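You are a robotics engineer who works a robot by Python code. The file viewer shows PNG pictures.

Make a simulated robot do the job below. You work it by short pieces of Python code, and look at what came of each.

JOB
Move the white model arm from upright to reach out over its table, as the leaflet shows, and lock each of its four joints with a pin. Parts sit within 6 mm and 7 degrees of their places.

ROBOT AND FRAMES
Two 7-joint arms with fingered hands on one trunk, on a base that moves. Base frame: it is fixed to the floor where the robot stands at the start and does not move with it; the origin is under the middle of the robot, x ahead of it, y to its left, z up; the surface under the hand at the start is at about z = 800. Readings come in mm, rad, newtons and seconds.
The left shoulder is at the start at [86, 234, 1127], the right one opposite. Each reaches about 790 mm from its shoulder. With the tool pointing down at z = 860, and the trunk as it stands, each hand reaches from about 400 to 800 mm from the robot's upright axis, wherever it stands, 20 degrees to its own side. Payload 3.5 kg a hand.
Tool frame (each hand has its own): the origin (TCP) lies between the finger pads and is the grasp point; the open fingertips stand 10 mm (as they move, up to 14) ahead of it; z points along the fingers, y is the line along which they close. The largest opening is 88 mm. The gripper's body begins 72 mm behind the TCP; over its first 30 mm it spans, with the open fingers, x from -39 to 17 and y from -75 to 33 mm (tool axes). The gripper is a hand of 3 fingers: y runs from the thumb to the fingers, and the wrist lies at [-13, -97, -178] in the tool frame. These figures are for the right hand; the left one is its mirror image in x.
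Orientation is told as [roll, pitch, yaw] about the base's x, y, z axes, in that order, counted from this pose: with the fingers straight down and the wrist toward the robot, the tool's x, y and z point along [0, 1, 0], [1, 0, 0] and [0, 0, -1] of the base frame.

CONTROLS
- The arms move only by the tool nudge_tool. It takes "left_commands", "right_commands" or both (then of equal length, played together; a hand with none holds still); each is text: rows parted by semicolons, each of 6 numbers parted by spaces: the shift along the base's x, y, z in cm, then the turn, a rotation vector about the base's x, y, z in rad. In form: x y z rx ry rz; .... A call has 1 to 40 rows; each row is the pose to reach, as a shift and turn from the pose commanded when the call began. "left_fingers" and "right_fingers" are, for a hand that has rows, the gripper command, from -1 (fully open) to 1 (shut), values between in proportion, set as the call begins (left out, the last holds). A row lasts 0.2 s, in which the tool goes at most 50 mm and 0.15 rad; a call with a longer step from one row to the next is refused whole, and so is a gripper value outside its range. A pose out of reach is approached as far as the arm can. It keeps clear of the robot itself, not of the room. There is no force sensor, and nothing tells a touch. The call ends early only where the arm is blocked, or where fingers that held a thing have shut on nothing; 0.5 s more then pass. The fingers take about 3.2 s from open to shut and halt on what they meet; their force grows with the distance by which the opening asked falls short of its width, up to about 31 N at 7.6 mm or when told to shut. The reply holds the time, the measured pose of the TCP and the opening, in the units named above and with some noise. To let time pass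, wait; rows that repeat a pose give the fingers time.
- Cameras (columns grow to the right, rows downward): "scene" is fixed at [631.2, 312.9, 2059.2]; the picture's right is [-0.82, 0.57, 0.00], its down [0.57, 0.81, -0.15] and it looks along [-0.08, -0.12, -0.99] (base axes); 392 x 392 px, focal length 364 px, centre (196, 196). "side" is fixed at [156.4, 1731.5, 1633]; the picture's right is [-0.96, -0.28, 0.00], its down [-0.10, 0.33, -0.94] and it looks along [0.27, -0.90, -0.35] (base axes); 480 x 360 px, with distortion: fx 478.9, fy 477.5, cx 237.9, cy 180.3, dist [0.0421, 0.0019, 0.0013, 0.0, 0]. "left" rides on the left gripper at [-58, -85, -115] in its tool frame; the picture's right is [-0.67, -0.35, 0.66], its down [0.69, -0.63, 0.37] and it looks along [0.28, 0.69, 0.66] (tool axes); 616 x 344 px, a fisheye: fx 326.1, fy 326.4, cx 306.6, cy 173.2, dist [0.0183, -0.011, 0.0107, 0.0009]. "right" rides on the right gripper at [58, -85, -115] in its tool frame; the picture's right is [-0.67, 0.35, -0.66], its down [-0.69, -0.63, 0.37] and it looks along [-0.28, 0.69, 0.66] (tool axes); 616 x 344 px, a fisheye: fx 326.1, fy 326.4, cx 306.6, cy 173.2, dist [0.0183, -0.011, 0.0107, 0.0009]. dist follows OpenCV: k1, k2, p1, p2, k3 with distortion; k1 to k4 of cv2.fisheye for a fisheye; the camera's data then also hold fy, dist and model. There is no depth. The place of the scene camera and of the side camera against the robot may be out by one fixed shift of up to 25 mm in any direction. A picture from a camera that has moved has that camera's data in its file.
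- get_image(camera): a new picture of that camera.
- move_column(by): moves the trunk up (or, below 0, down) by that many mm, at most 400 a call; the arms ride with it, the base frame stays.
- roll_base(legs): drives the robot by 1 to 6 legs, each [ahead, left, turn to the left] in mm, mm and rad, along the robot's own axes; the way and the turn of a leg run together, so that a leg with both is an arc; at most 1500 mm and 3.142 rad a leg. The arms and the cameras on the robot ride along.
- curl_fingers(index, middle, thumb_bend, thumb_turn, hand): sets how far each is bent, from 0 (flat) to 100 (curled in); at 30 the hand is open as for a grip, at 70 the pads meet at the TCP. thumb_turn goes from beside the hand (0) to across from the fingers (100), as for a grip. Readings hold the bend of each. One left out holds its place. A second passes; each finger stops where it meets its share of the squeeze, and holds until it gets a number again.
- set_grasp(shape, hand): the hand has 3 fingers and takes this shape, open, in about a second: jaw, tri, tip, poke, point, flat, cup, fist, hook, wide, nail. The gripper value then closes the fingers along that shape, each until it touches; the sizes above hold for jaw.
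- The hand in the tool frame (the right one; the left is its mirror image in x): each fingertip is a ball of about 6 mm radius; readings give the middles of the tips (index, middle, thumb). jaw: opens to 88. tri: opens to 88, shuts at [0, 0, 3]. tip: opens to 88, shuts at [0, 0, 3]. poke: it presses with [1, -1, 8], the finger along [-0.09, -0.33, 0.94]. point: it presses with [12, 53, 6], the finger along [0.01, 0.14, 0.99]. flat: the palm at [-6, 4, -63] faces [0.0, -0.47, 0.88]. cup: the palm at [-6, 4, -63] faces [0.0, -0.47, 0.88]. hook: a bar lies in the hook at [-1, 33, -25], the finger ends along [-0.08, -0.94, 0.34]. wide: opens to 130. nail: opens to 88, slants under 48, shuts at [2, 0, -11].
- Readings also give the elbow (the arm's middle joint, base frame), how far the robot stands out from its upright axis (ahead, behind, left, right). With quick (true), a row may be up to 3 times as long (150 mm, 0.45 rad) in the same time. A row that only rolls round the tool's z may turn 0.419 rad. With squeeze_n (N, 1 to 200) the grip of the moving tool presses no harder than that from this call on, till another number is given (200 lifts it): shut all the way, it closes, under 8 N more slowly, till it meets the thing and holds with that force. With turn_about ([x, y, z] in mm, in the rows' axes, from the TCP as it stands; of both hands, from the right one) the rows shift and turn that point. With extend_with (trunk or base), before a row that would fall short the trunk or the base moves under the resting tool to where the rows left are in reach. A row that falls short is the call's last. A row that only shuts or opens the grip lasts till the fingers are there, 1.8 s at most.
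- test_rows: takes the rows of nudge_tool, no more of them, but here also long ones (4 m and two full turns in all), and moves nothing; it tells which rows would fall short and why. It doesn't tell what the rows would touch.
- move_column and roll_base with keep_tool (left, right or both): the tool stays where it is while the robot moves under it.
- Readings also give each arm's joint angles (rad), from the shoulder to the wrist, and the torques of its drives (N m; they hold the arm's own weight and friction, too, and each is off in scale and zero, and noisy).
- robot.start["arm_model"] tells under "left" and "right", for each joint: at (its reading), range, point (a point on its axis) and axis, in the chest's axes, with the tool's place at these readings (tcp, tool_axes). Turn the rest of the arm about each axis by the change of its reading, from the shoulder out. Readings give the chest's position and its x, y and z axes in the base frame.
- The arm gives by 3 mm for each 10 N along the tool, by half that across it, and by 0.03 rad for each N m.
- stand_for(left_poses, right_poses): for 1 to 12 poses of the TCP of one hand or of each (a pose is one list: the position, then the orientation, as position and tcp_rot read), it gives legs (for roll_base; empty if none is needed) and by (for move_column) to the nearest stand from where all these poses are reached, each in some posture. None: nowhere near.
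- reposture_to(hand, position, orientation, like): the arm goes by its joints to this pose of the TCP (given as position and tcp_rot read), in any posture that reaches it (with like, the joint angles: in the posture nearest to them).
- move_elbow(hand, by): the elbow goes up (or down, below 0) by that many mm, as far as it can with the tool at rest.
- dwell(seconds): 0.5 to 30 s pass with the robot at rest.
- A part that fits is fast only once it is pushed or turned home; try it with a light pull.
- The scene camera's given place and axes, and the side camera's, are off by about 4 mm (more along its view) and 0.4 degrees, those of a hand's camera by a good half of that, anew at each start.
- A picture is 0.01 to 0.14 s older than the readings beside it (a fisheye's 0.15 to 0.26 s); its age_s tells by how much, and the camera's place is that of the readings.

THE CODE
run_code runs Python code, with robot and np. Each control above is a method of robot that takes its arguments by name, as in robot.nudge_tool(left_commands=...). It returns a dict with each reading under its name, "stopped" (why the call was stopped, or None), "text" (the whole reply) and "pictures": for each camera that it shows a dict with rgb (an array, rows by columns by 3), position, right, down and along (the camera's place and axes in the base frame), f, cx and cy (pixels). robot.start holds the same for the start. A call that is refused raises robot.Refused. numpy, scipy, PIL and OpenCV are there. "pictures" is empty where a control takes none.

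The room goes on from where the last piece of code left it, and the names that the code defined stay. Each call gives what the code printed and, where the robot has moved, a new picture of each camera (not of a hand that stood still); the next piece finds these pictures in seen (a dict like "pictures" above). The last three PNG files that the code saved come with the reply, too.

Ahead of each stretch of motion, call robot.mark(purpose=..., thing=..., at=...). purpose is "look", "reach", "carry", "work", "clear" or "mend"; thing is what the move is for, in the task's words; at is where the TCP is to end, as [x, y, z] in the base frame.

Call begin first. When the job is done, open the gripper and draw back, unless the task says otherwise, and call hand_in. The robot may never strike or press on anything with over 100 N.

Request:
begin()

```text
The code runs in /workdir/runs/start0.
t: 0.0
left_position: [526.2, 192.5, 1107.3]
left_tcp_rot: [0.0, 0.001, 0.002]
left_opening: 87.6
left_shape: jaw
left_bend: [30.0, 30.0, 30.0, 97.0]
left_fingertips: [[-4.8, 48.6, 2.0], [9.1, 50.8, 2.2], [0.1, -50.0, 0.8]]
left_joint angles: [1.614, 1.213, -0.836, 1.95, 1.95, -1.99, 1.716]
left_joint torques: [12.83, 4.16, 5.87, -0.5, -0.38, -0.03, 0.06]
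left_elbow: [300.8, 441.8, 1181.6]
right_position: [461.9, -251.9, 1154.2]
right_tcp_rot: [-0.001, 0.001, 0.0]
right_opening: 87.6
right_shape: jaw
right_bend: [30.0, 30.0, 30.0, 97.0]
right_fingertips: [[4.8, 48.1, 1.9], [-9.3, 49.0, 3.2], [-0.4, -50.4, 1.4]]
right_joint angles: [1.716, 1.539, -0.841, 2.091, -2.206, 1.925, -2.772]
right_joint torques: [7.58, 1.65, 5.55, -2.46, -0.25, -0.3, -0.11]
right_elbow: [216.1, -489.0, 1223.6]
trunk travel left (down, up): [-195.0, 259.0]
robot x, y, heading: [-2.0, -0.3, 0.006]
stands out: [591.0, 230.0, 510.0, 553.0]
chest position: [26.9, 0.1, 1117.3]
chest axes: [[0.9837, 0.0, -0.1801], [0.0, 1.0, 0.0002], [0.1801, -0.0002, 0.9837]]
at 0 s; pictures: scene, right, left, side
```

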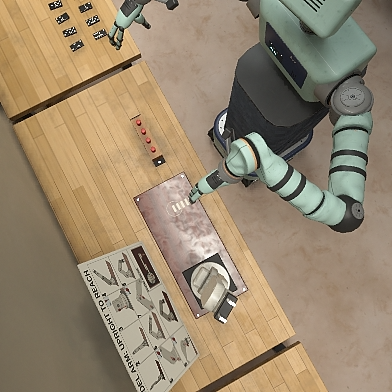

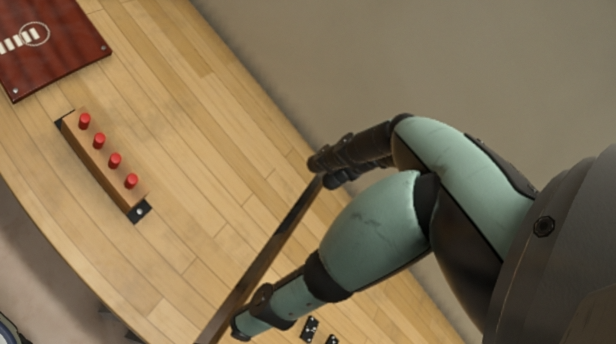

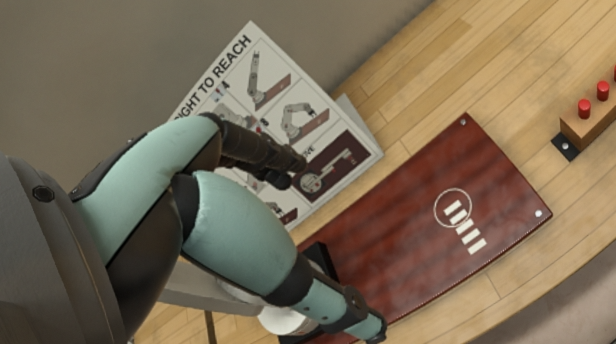

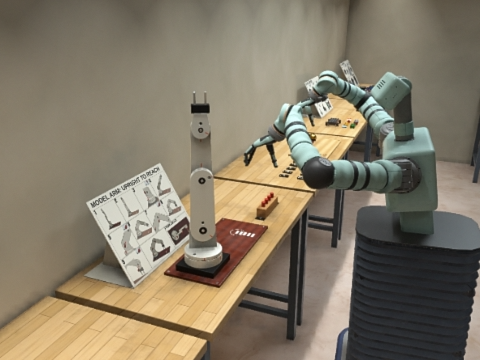

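```python
from PIL import Image
import cv2
P=robot.start['pictures']
for k in P:
    print(k,{a:(b if a!='rgb' else b.shape) for a,b in P[k].items()})
def save(rgb,name,box=None,s=3):
    im=Image.fromarray(rgb)
    if box: im=im.crop(box)
    im=im.resize((int(im.width*s),int(im.height*s)),Image.LANCZOS); im.save(name)
save(P['scene']['rgb'],'a.png',(60,180,270,392),5)
save(P['side']['rgb'],'b.png',(70,80,290,300),5)
save(P['left']['rgb'],'c.png',(150,0,420,260),4)
print(robot.start['arm_model'])
```

```text
scene {'position': array([ 631.2,  312.9, 2059.2]), 'right': array([-0.8198,  0.5726,  0.    ]), 'down': array([ 0.5665,  0.8111, -0.1452]), 'along': array([-0.0832, -0.1191, -0.9894]), 'f': 364.2, 'cx': 196.0, 'cy': 196.0, 'age_s': 0.062, 'rgb': (392, 392, 3)}
right {'position': array([ 376.9, -194.3, 1268.9]), 'right': array([ 0.3498, -0.6697,  0.6552]), 'down': array([-0.6294, -0.686 , -0.3652]), 'along': array([ 0.6939, -0.2846, -0.6614]), 'f': 326.1, 'cx': 306.6, 'cy': 173.2, 'fy': 326.4, 'dist': array([ 0.0183, -0.011 ,  0.0107,  0.0009]), 'model': 'fisheye', 'age_s': 0.181, 'rgb': (344, 616, 3)}
left {'position': array([ 442.1,  133.7, 1224.2]), 'right': array([-0.3489, -0.67  , -0.6552]), 'down': array([-0.6304,  0.6852, -0.365 ]), 'along': array([ 0.6934,  0.2857, -0.6615]), 'f': 326.1, 'cx': 306.6, 'cy': 173.2, 'fy': 326.4, 'dist': array([ 0.0183, -0.011 ,  0.0107,  0.0009]), 'model': 'fisheye', 'age_s': 0.22, 'rgb': (344, 616, 3)}
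side {'position': array([ 156.4, 1731.5, 1633. ]), 'right': array([-0.959 , -0.2833,  0.    ]), 'down': array([-0.0983,  0.3329, -0.9378]), 'along': array([ 0.2657, -0.8994, -0.3471]), 'f': 478.9, 'cx': 237.9, 'cy': 180.3, 'fy': 477.5, 'dist': array([0.0421, 0.0019, 0.0013, 0.    , 0.    ]), 'model': 'radial', 'age_s': 0.099, 'rgb': (360, 480, 3)}
{'left': {'at': [1.61356, 1.21248, -0.83601, 1.95023, 1.94988, -1.98933, 1.71618], 'range': [[-1.15192, 2.96706], [-0.40143, 2.56563], [-2.56563, 2.56563], [0.03491, 2.51327], [-2.86234, 2.86234], [-2.86234, 2.86234], [-3.00197, 3.00197]], 'point': [[36.1, 173.3, 0.7], [55.9, 234.5, 20.6], [111.1, 302.1, 44.1], [255.8, 441.3, 114.4], [304.7, 374.9, 163.4], [361.1, 205.7, 240.7], [401.7, 205.7, 203.5]], 'axis': [[0.0009, -0.9554, -0.2953], [-0.046, -0.295, 0.9544], [-0.6104, -0.748, -0.2606], [0.5643, -0.1797, -0.8058], [-0.2903, 0.8705, -0.3975], [-0.9478, 0.1244, -0.2938], [-0.7372, -0.0001, 0.6757]], 'slides': [False, False, False, False, False, False, False], 'tcp': [488.8, 193.0, 83.5], 'tool_axes': [[-0.0008, 1.0, -0.0008], [0.9833, 0.001, 0.1821], [0.1821, -0.0006, -0.9833]]}, 'right': {'at': [1.71496, 1.53921, -0.84142, 2.09021, -2.20679, 1.92492, -2.77106], 'range': [[-1.15192, 2.96706], [-0.40143, 2.56563], [-2.56563, 2.56563], [0.03491, 2.51327], [-2.86234, 2.86234], [-2.86234, 2.86234], [-3.00197, 3.00197]], 'point': [[36.1, -172.8, 0.7], [55.7, -233.4, 22.6], [84.7, -313.8, 52.0], [169.7, -488.0, 139.5], [219.4, -427.1, 194.5], [289.6, -264.2, 274.0], [330.2, -264.2, 236.8]], 'axis': [[-0.001, -0.9553, 0.2957], [0.1468, -0.2927, -0.9449], [0.321, -0.8894, 0.3254], [-0.733, -0.0157, 0.6801], [0.3613, 0.8381, 0.4088], [0.1562, 0.8072, -0.5693], [0.737, 0.0003, -0.6759]], 'slides': [False, False, False, False, False, False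, False], 'tcp': [417.2, -251.5, 116.7], 'tool_axes': [[-0.0005, 1.0, -0.0001], [0.9833, 0.0005, 0.1818], [0.1818, 0.0, -0.9833]]}}
at 0 s; pictures: a.png, b.png, c.png
```

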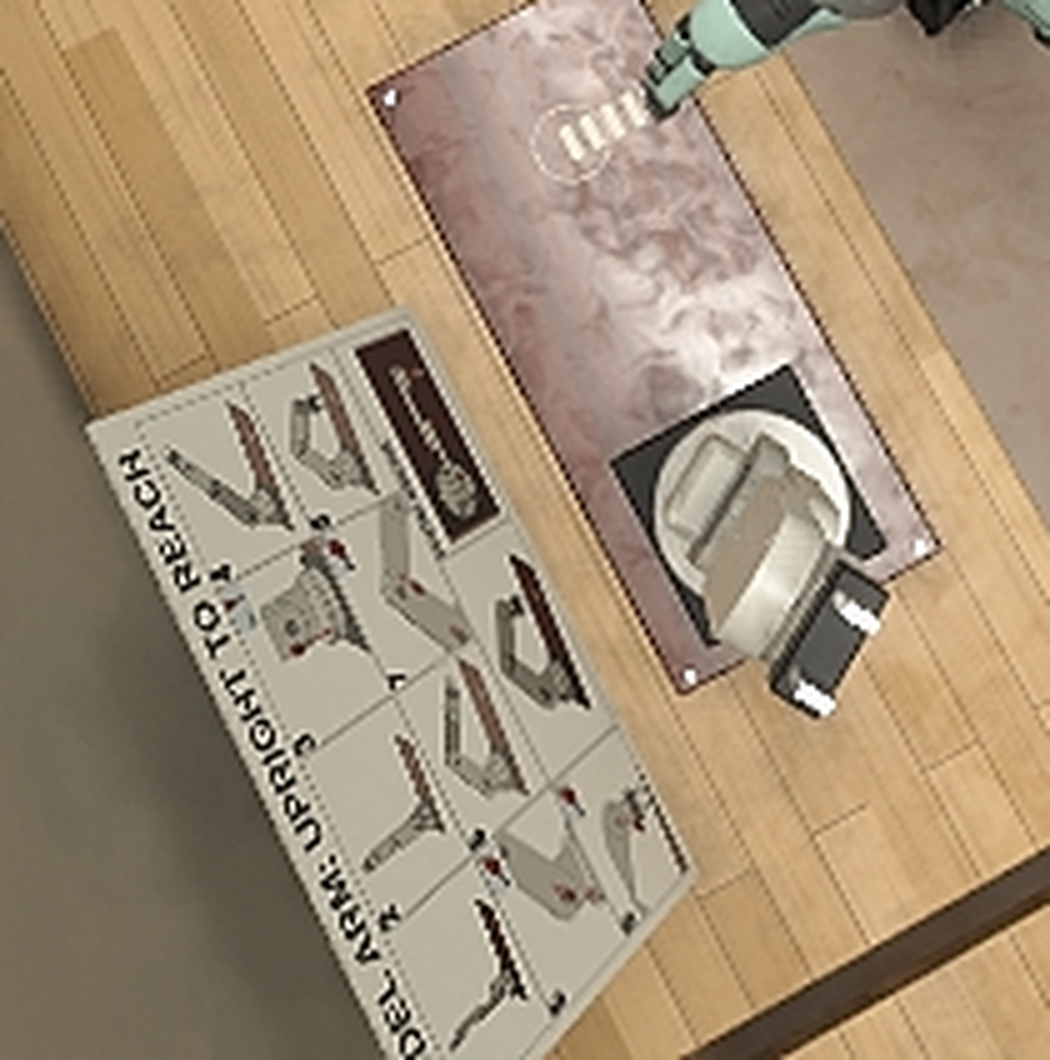

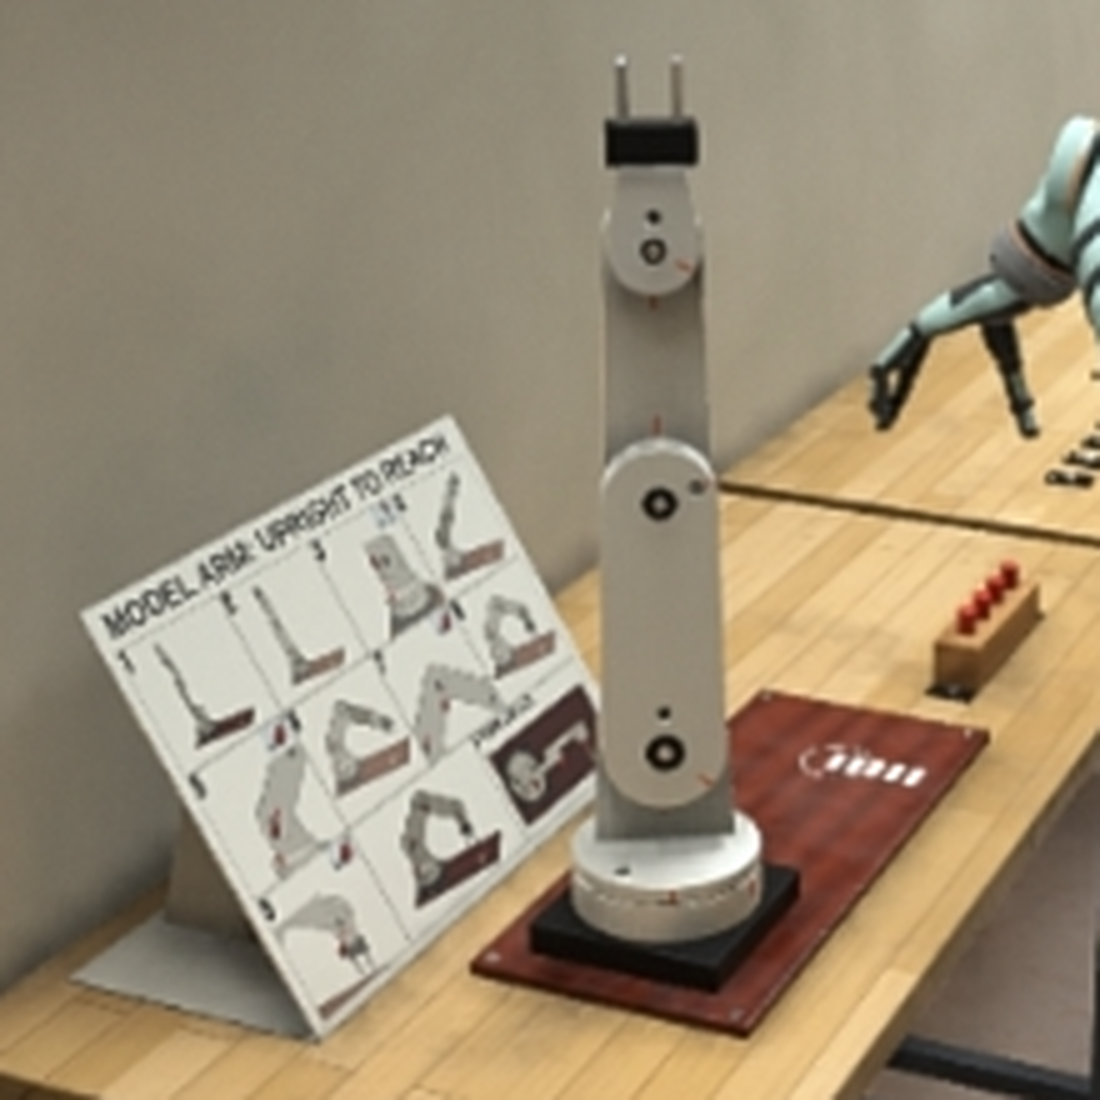

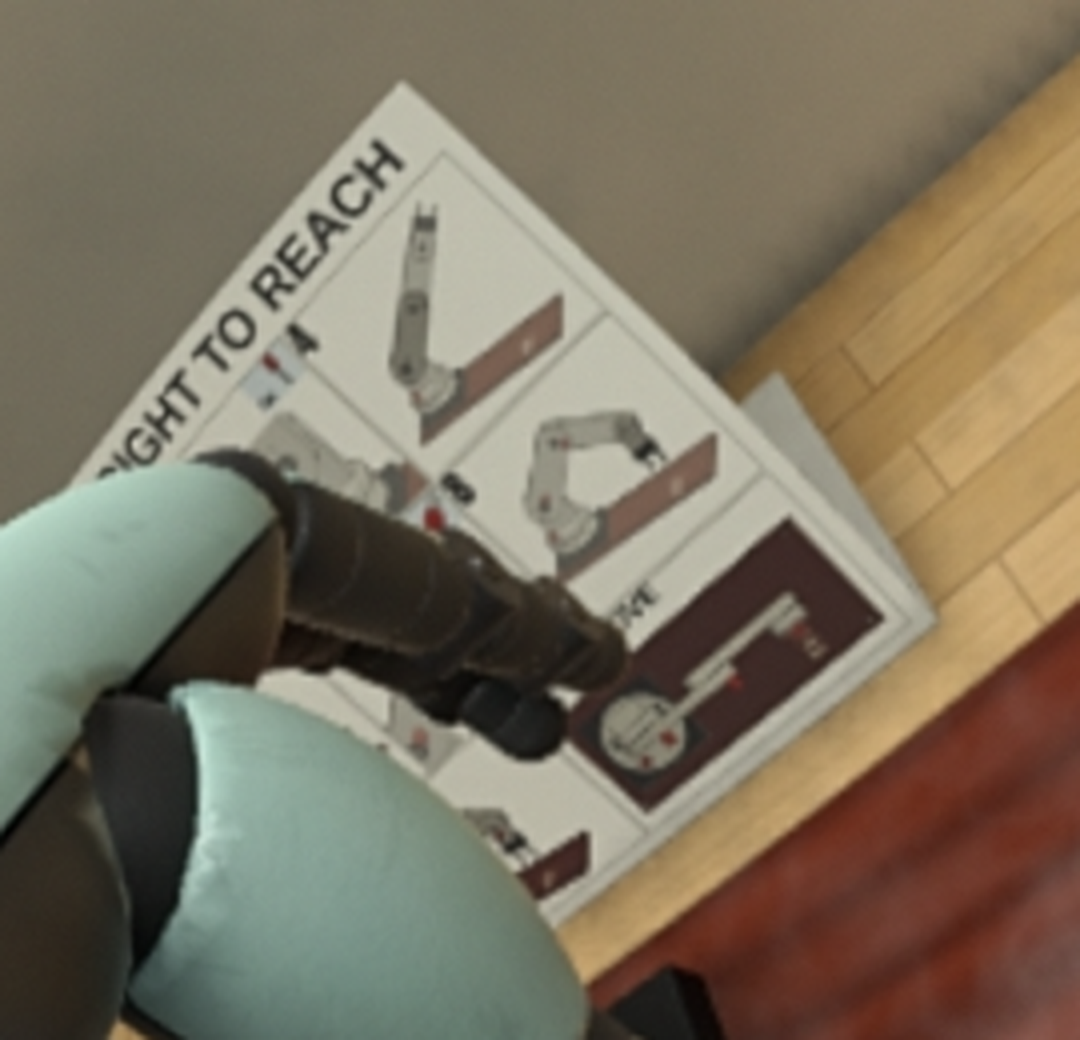

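```python
import time
def camR(c): return np.array([c['right'],c['down'],c['along']],float)
def proj(c,X):
    X=np.atleast_2d(np.array(X,float)); q=(X-c['position'])@camR(c).T
    m=c.get('model'); fx=c['f']; fy=c.get('fy',fx)
    if m=='fisheye':
        r=np.hypot(q[:,0],q[:,1]); th=np.arctan2(r,q[:,2]); k=c['dist']
        td=th*(1+k[0]*th**2+k[1]*th**4+k[2]*th**6+k[3]*th**8)
        s=td/np.maximum(r,1e-9); x=q[:,0]*s;y=q[:,1]*s
    else:
        x=q[:,0]/q[:,2];y=q[:,1]/q[:,2]
        if m=='radial':
            k1,k2,p1,p2,k3=c['dist']; r2=x*x+y*y; g=1+k1*r2+k2*r2**2+k3*r2**3
            x,y=x*g+2*p1*x*y+p2*(r2+2*x*x), y*g+p1*(r2+2*y*y)+2*p2*x*y
    return np.stack([fx*x+c['cx'],fy*y+c['cy']],1)
def ray(c,u,v):
    m=c.get('model'); fx=c['f']; fy=c.get('fy',fx)
    x=(u-c['cx'])/fx;y=(v-c['cy'])/fy
    if m=='fisheye':
        td=np.hypot(x,y); th=td;k=c['dist']
        for i in range(20): th=td/(1+k[0]*th**2+k[1]*th**4+k[2]*th**6+k[3]*th**8)
        d=np.array([np.sin(th)*x/max(td,1e-9),np.sin(th)*y/max(td,1e-9),np.cos(th)])
    else:
        if m=='radial':
            p=cv2.undistortPoints(np.array([[[u,v]]],float),np.array([[fx,0,c['cx']],[0,fy,c['cy']],[0,0,1]]),np.array(c['dist'],float))[0,0];x,y=p
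        d=np.array([x,y,1.]);d/=np.linalg.norm(d)
    return camR(c).T@d
def hit(c,u,v,z,axis=2):
    d=ray(c,u,v); return c['position']+d*(z-c['position'][axis])/d[axis]
def tri(obs):
    A=np.zeros((3,3));b=np.zeros(3)
    for c,u,v in obs:
        d=ray(c,u,v);M=np.eye(3)-np.outer(d,d);A+=M;b+=M@c['position']
    X=np.linalg.solve(A,b)
    return X,[np.round(proj(c,X)[0]-[u,v],1) for c,u,v in obs]
def getim(cam,n=1):
    L=[]
    for i in range(n):
        r=robot.get_image(camera=cam); c=r['pictures'][cam]; L.append(c['rgb'].astype(float))
    c=dict(c); c['rgb']=np.clip(np.mean(L,0)+.5,0,255).astype(np.uint8); c['all']=L
    return c
np.set_printoptions(precision=2,suppress=True)
A0={k:getim(k,8) for k in ['scene','side','left','right']}
print(np.std(A0['side']['all'],0).mean(),np.std(A0['scene']['all'],0).mean())
from PIL import ImageDraw
def zoom(c,name,box,s=8,step=10,pts=None,lines=None,gain=1.0):
    im=Image.fromarray(np.clip(c['rgb']*gain,0,255).astype(np.uint8)).crop(box); im=im.resize((int(im.width*s),int(im.height*s)),Image.BICUBIC)
    d=ImageDraw.Draw(im)
    f=lambda u,v:((u+.5-box[0])*s,(v+.5-box[1])*s)
    for u in range((box[0]//step+1)*step,box[2],step):
        x,_=f(u,0); d.line([(x,0),(x,8)],fill=(0,0,255)); d.text((x+2,8),str(u),fill=(0,0,255))
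    for v in range((box[1]//step+1)*step,box[3],step):
        _,y=f(0,v); d.line([(0,y),(8,y)],fill=(0,0,255)); d.text((10,y-5),str(v),fill=(0,0,255))
    if pts is not None:
        for p in proj(c,pts):
            x,y=f(*p); d.ellipse([x-2,y-2,x+2,y+2],fill=(0,255,0))
    if lines is not None:
        for L in lines:
            d.line([f(*p) for p in proj(c,L)],fill=(0,255,255),width=1)
    im.save(name)
zoom(A0['side'],'a.png',(160,190,290,300),9)
zoom(A0['side'],'b.png',(160,80,250,200),9)
zoom(A0['scene'],'c.png',(160,230,270,340),10)
```

```text
0.7095429944291363 0.6894758448356139
at 0 s; pictures: a.png, b.png, c.png
```

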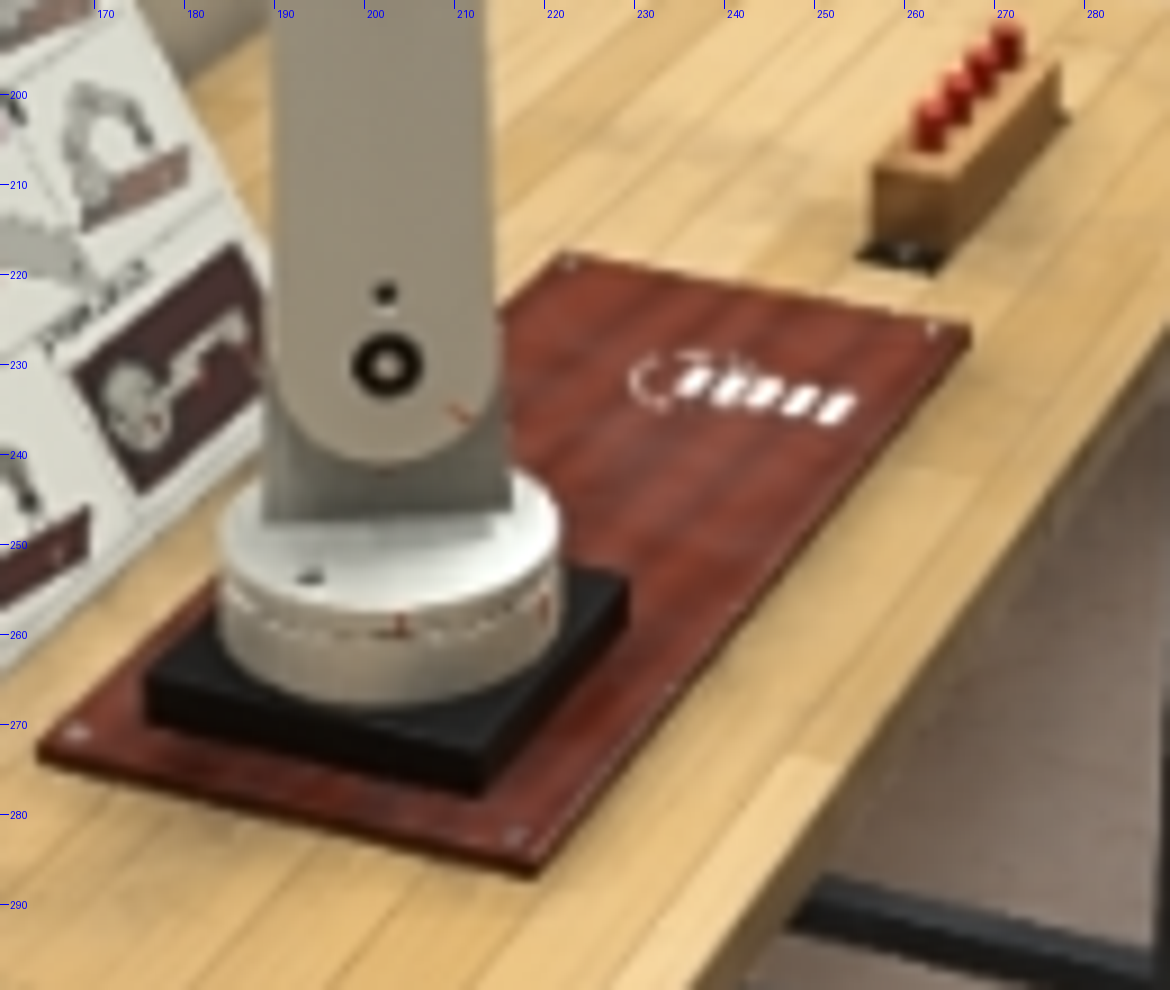

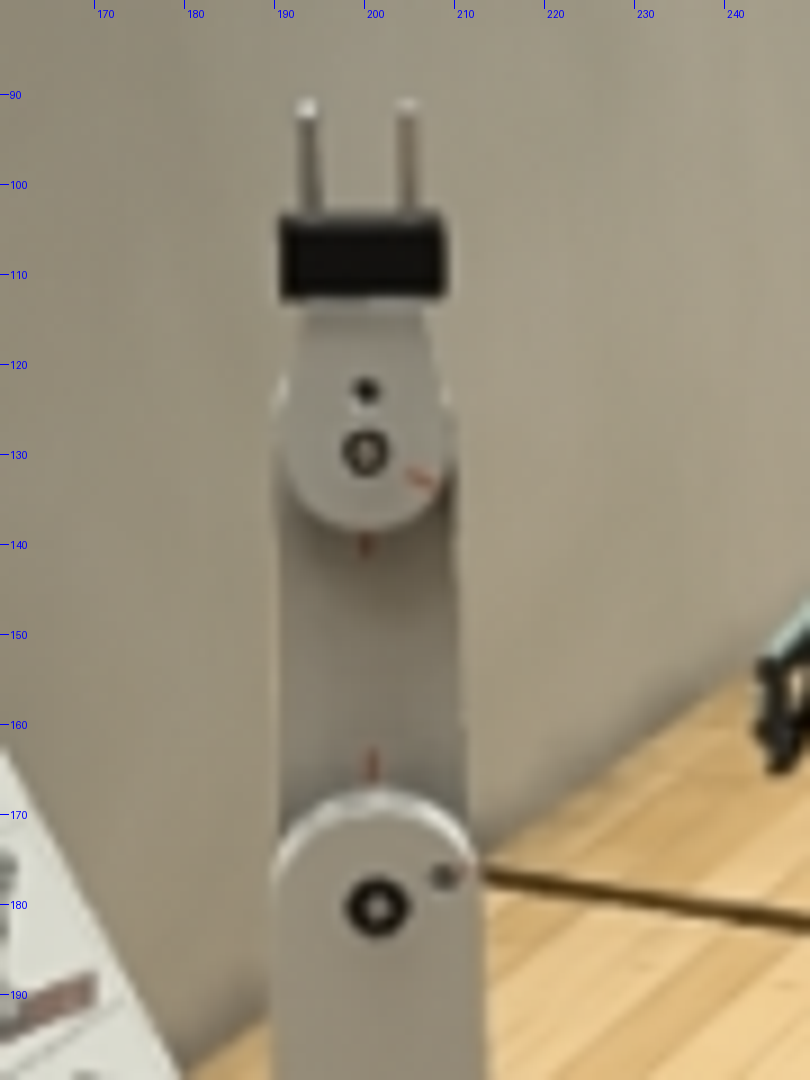

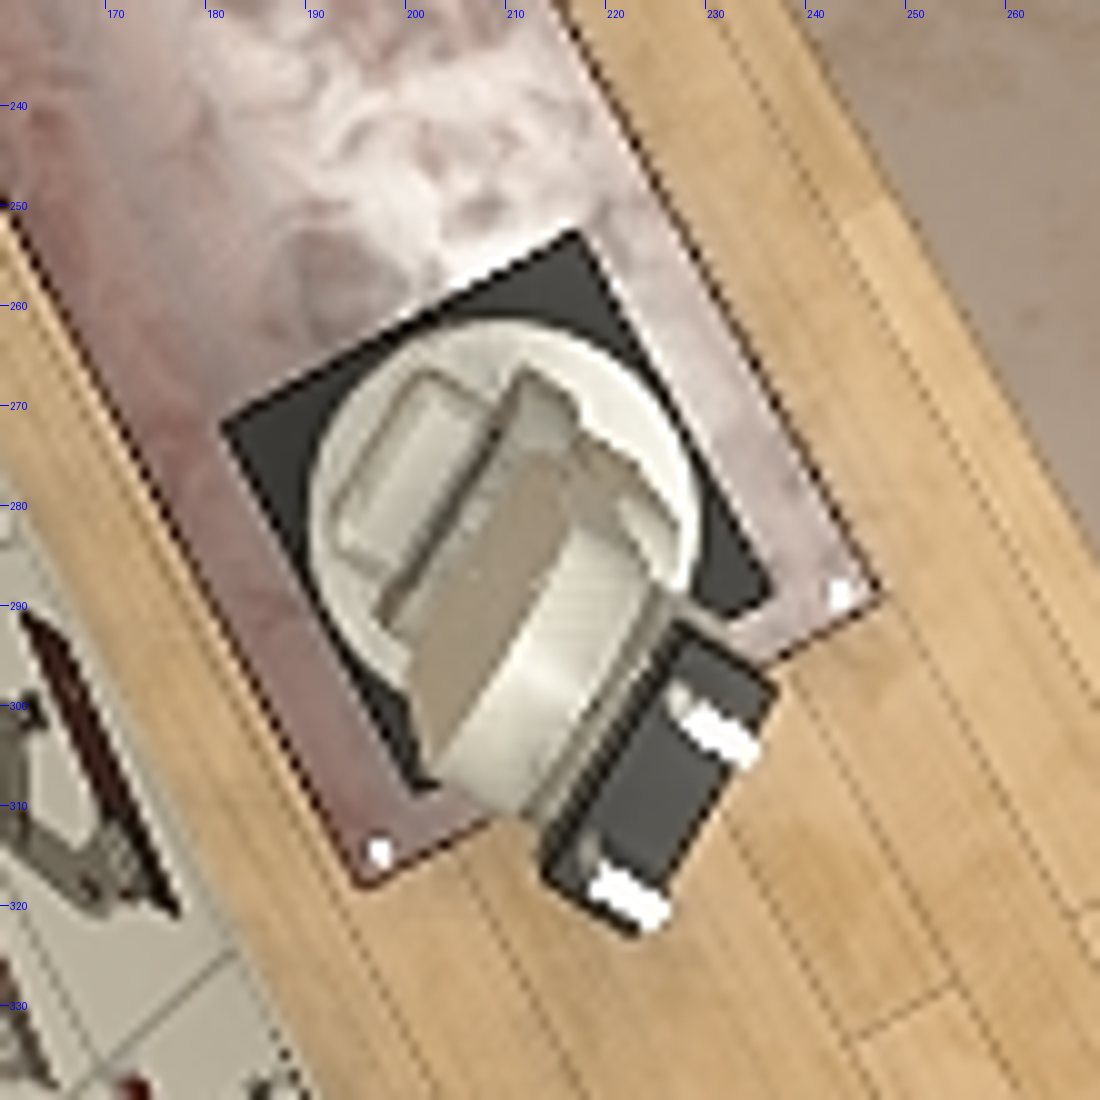

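```python
zoom(A0['scene'],'a.png',(110,100,220,220),9)
zoom(A0['left'],'b.png',(420,50,616,270),5)
zoom(A0['right'],'c.png',(0,10,180,230),5)
```

```text
at 0 s; pictures: a.png, b.png, c.png
```

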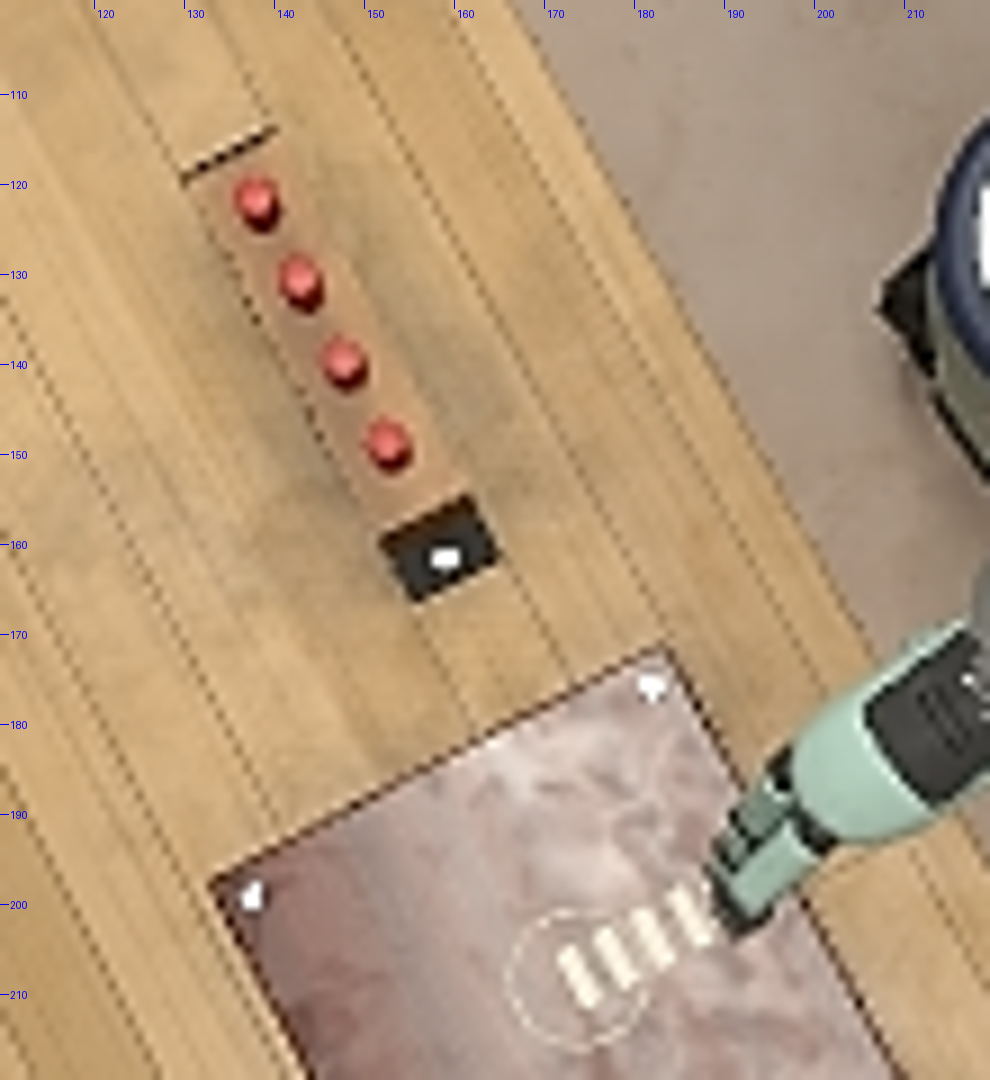

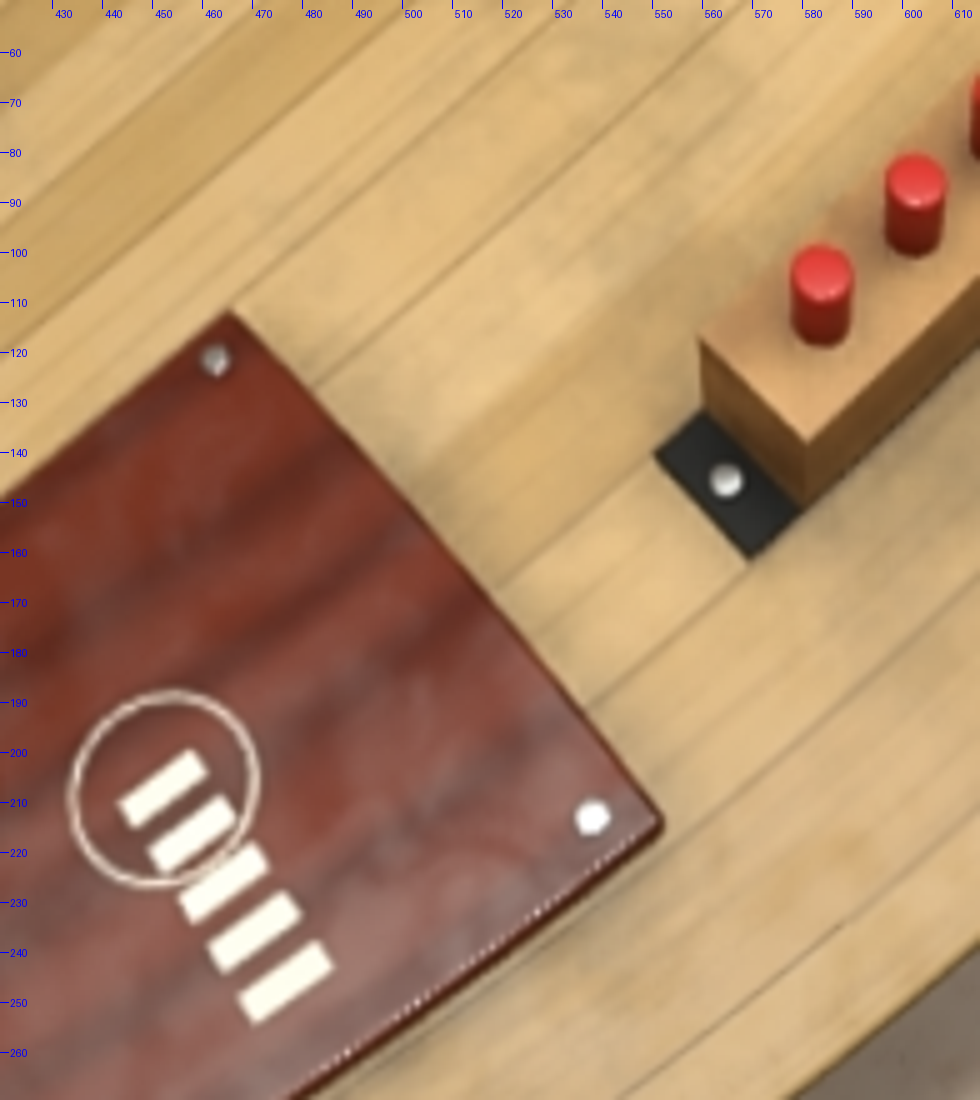

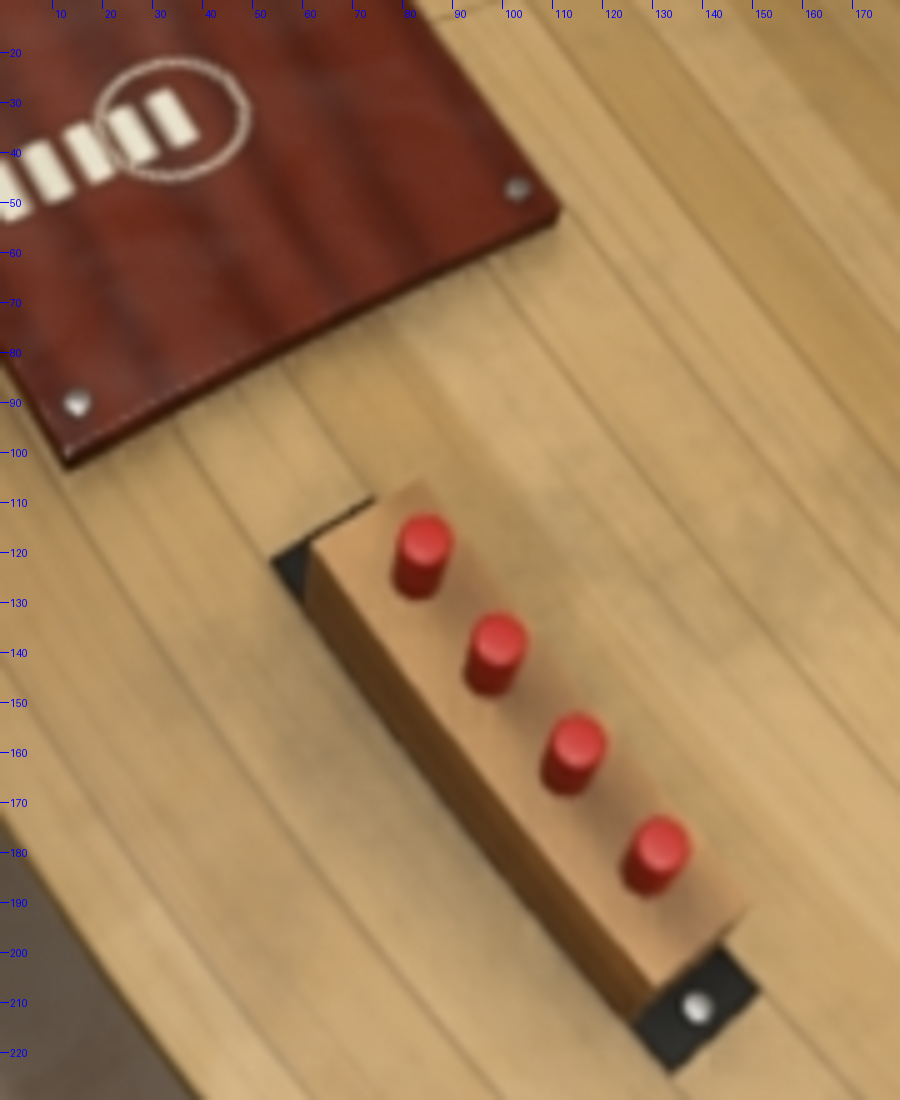

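```python
def Z(box,s):
    return lambda x,y:(box[0]+x/s-.5,box[1]+y/s-.5)
sc1=Z((110,100),9); l1=Z((420,50),5); r1=Z((0,10),5); sd1=Z((160,190),9); sd2=Z((160,80),9); sc2=Z((160,230),10)
O={
's_far_r':dict(scene=sc1(252,896),left=l1(216,360),right=r1(517,188),side=sd1(570,261)),
's_near_r':dict(scene=sc1(652,685),left=l1(592,817),right=r1(77,402),side=sd1(932,328)),
's_far_l':dict(scene=sc2(380,852),side=sd1(77,733)),
's_near_l':dict(scene=sc2(840,594),side=sd1(515,836)),
'rackscrew':dict(scene=sc1(445,558),left=l1(726,480),side=sd1(907,251)),
'pin1':dict(scene=sc1(388,440),left=l1(821,272),right=r1(425,539),side=sd1(930,112)),
'pin2':dict(scene=sc1(343,359),left=l1(916,180),right=r1(500,638),side=sd1(957,84)),
'pin3':dict(scene=sc1(299,277),right=r1(578,741),side=sd1(982,58)),
'pin4':dict(scene=sc1(255,197),right=r1(661,843),side=sd1(1007,32)),
'bar1':dict(scene=sc1(578,977),left=l1(162,788),right=r1(173,119),side=sd1(692,382)),
'bar2':dict(scene=sc1(616,958),left=l1(192,835),right=r1(131,136),side=sd1(730,390)),
'bar3':dict(scene=sc1(652,938),left=l1(223,884),right=r1(89,154),side=sd1(765,396)),
'tipA':dict(scene=sc2(630,898),side=sd2(307,107)),
'tipB':dict(scene=sc2(720,735),side=sd2(407,104)),
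}
for k,o in O.items():
    print(k)
    for cams in (['left','right'],['scene','side']):
        if all(c in o for c in cams): print('   ',cams,*tri([(A0[c],*o[c]) for c in cams]))
```

```text
s_far_r
    ['left', 'right'] [709.18  55.3  817.51] [array([0.4, 0.6]), array([ 0.4, -0.4])]
    ['scene', 'side'] [705.45  59.44 817.43] [array([-1.4,  1.8]), array([ 2. , -0.1])]
s_near_r
    ['left', 'right'] [538.61  74.23 815.43] [array([0.2, 0.6]), array([ 0.4, -0.2])]
    ['scene', 'side'] [533.7   79.39 817.75] [array([-1.4,  1.8]), array([ 2.1, -0.3])]
s_far_l
    ['scene', 'side'] [753.48 491.86 815.87] [array([-0.8,  1.3]), array([1.6, 0.1])]
s_near_l
    ['scene', 'side'] [580.52 511.31 815.99] [array([-0.8,  1.2]), array([ 1.6, -0.1])]
rackscrew
    ['scene', 'side'] [568.87 -10.57 809.79] [array([-1.1,  1.4]), array([ 1.5, -0.2])]
pin1
    ['left', 'right'] [571.71 -50.6  866.15] [array([0.5, 0.7]), array([ 0.5, -0.4])]
    ['scene', 'side'] [565.73 -45.35 865.19] [array([-1.5,  1.9]), array([ 2. , -0.3])]
pin2
    ['left', 'right'] [567.58 -86.1  866.76] [array([0.4, 0.5]), array([ 0.4, -0.3])]
    ['scene', 'side'] [561.82 -81.17 865.34] [array([-1.4,  1.8]), array([ 1.9, -0.3])]
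pin3
    ['scene', 'side'] [ 557.92 -117.36  864.85] [array([-1.5,  1.9]), array([ 1.9, -0.3])]
pin4
    ['scene', 'side'] [ 554.02 -153.15  864.86] [array([-1.5,  1.9]), array([ 1.9, -0.3])]
bar1
    ['left', 'right'] [625.43 150.84 814.68] [array([0.3, 0.6]), array([ 0.4, -0.2])]
    ['scene', 'side'] [620.24 156.01 815.46] [array([-1.3,  1.7]), array([ 1.9, -0.1])]
bar2
    ['left', 'right'] [609.4  152.76 814.66] [array([0.3, 0.6]), array([ 0.4, -0.2])]
    ['scene', 'side'] [603.6  158.02 815.04] [array([-1.2,  1.5]), array([ 1.7, -0.1])]
bar3
    ['left', 'right'] [593.46 154.65 814.36] [array([0.2, 0.5]), array([ 0.4, -0.2])]
    ['scene', 'side'] [587.91 159.56 815.25] [array([-1.2,  1.5]), array([ 1.7, -0.1])]
tipA
    ['scene', 'side'] [ 666.33  440.6  1394.5 ] [array([-1.3,  2. ]), array([1.4, 0.1])]
tipB
    ['scene', 'side'] [ 637.25  427.01 1394.85] [array([-1.3,  2. ]), array([1.4, 0.1])]
at 0 s; pictures: none, as the robot has not moved
```

```python
from scipy.optimize import least_squares
from scipy.spatial.transform import Rotation as Rot
def adj(c,p):
    c=dict(c); R=camR(c).T; R2=R@Rot.from_rotvec(p[3:6]).as_matrix()
    c['position']=c['position']+R@p[:3]; c['right'],c['down'],c['along']=R2.T
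    return c
names=list(O); cams=['scene','side','left','right']
X0=np.array([tri([(A0[c],*O[k][c]) for c in O[k]])[0] for k in names])
def res(x):
    r=[]
    C={c:adj(A0[c],x[6*i:6*i+6]) for i,c in enumerate(cams)}
    X=x[24:].reshape(-1,3)
    for j,k in enumerate(names):
        for c in O[k]: r+=list((proj(C[c],X[j])[0]-O[k][c])/.3)
    for i,c in enumerate(cams):
        r+=list(x[6*i:6*i+3]/(12 if i<2 else 2))+list(x[6*i+3:6*i+6]/(.006 if i<2 else .004))
    return np.array(r)
s=least_squares(res,np.r_[np.zeros(24),X0.ravel()]); print(s.cost)
CAL={c:s.x[6*i:6*i+6] for i,c in enumerate(cams)}
for c in cams: print(c,CAL[c][:3],np.degrees(CAL[c][3:]))
PT={k:s.x[24:].reshape(-1,3)[j] for j,k in enumerate(names)}
for k in PT: print(k,PT[k])
C0={c:adj(A0[c],CAL[c]) for c in cams}
sa=Z((60,180),5); sb=Z((70,80),5); sl=Z((150,0),4)
TR=tri([(C0['scene'],*sa(86,427)),(C0['side'],*sb(447,413)),(C0['left'],*sl(402,80))]);print(TR)
BR=tri([(C0['scene'],*sa(410,305)),(C0['left'],*sl(937,620))]);print(BR)
BL=tri([(C0['scene'],*sa(697,875)),(C0['side'],*sb(322,1040))]);print(BL)
TR,BR,BL=TR[0],BR[0],BL[0]; TL=TR+BL-BR; print(TL,proj(C0['side'],TL),sb(80,610))
def rect(c,o,ex,ey,w,h,s):
    xs=np.arange(int(w*s))/s; ys=np.arange(int(h*s))/s
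    G=o+xs[None,:,None]*ex+ys[:,None,None]*ey
    uv=proj(c,G.reshape(-1,3)).reshape(len(ys),len(xs),2).astype(np.float32)
    return cv2.remap(c['rgb'],uv[...,0],uv[...,1],cv2.INTER_LANCZOS4)
un=lambda v:np.array(v,float)/np.linalg.norm(v)
LW=np.linalg.norm(TR-TL);LH=np.linalg.norm(TL-BL);print(LW,LH)
for c,n in (('scene','a'),('side','b'),('left','c')):
    Image.fromarray(rect(C0[c],TL,un(TR-TL),un(BL-TL),LW,LH,3.5)).save(n+'.png')
```

```text
8.363465189224007
scene [-9.82  3.19  5.28] [-0.08 -0.09 -0.33]
side [-2.12  0.8   0.6 ] [ 0.11  0.14 -0.09]
left [0.35 0.58 0.4 ] [-0.01 -0.05  0.06]
right [ 0.67 -0.13 -0.61] [0.02 0.05 0.07]
s_far_r [710.27  55.87 817.02]
s_near_r [538.95  74.81 815.98]
s_far_l [758.49 487.22 815.14]
s_near_l [585.71 505.88 814.19]
rackscrew [575.21 -13.74 810.04]
pin1 [572.27 -50.02 865.4 ]
pin2 [568.22 -85.61 865.72]
pin3 [ 564.16 -120.98  865.17]
pin4 [ 560.19 -156.16  865.48]
bar1 [625.84 151.4  815.02]
bar2 [609.72 153.33 814.99]
bar3 [593.72 155.14 814.94]
tipA [ 671.87  434.92 1395.21]
tipB [ 642.97  421.33 1395.45]
(array([ 927.29,  162.23, 1068.54]), [array([-0.5, -0.1]), array([0.4, 0.6]), array([-1.4, -0.5])])
(array([777.78, 179.21, 808.31]), [array([-0.2, -0.2]), array([-0.3,  0.6])])
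(array([825.95, 593.55, 806.76]), [array([ 0.1, -0.2]), array([-0.2, -0.1])])
[ 975.45  576.57 1066.99] [[ 85.48 202.53]] (85.5, 201.5)
417.13113724040835 300.5947957921271
at 0 s; pictures: a.png, b.png, c.png
```

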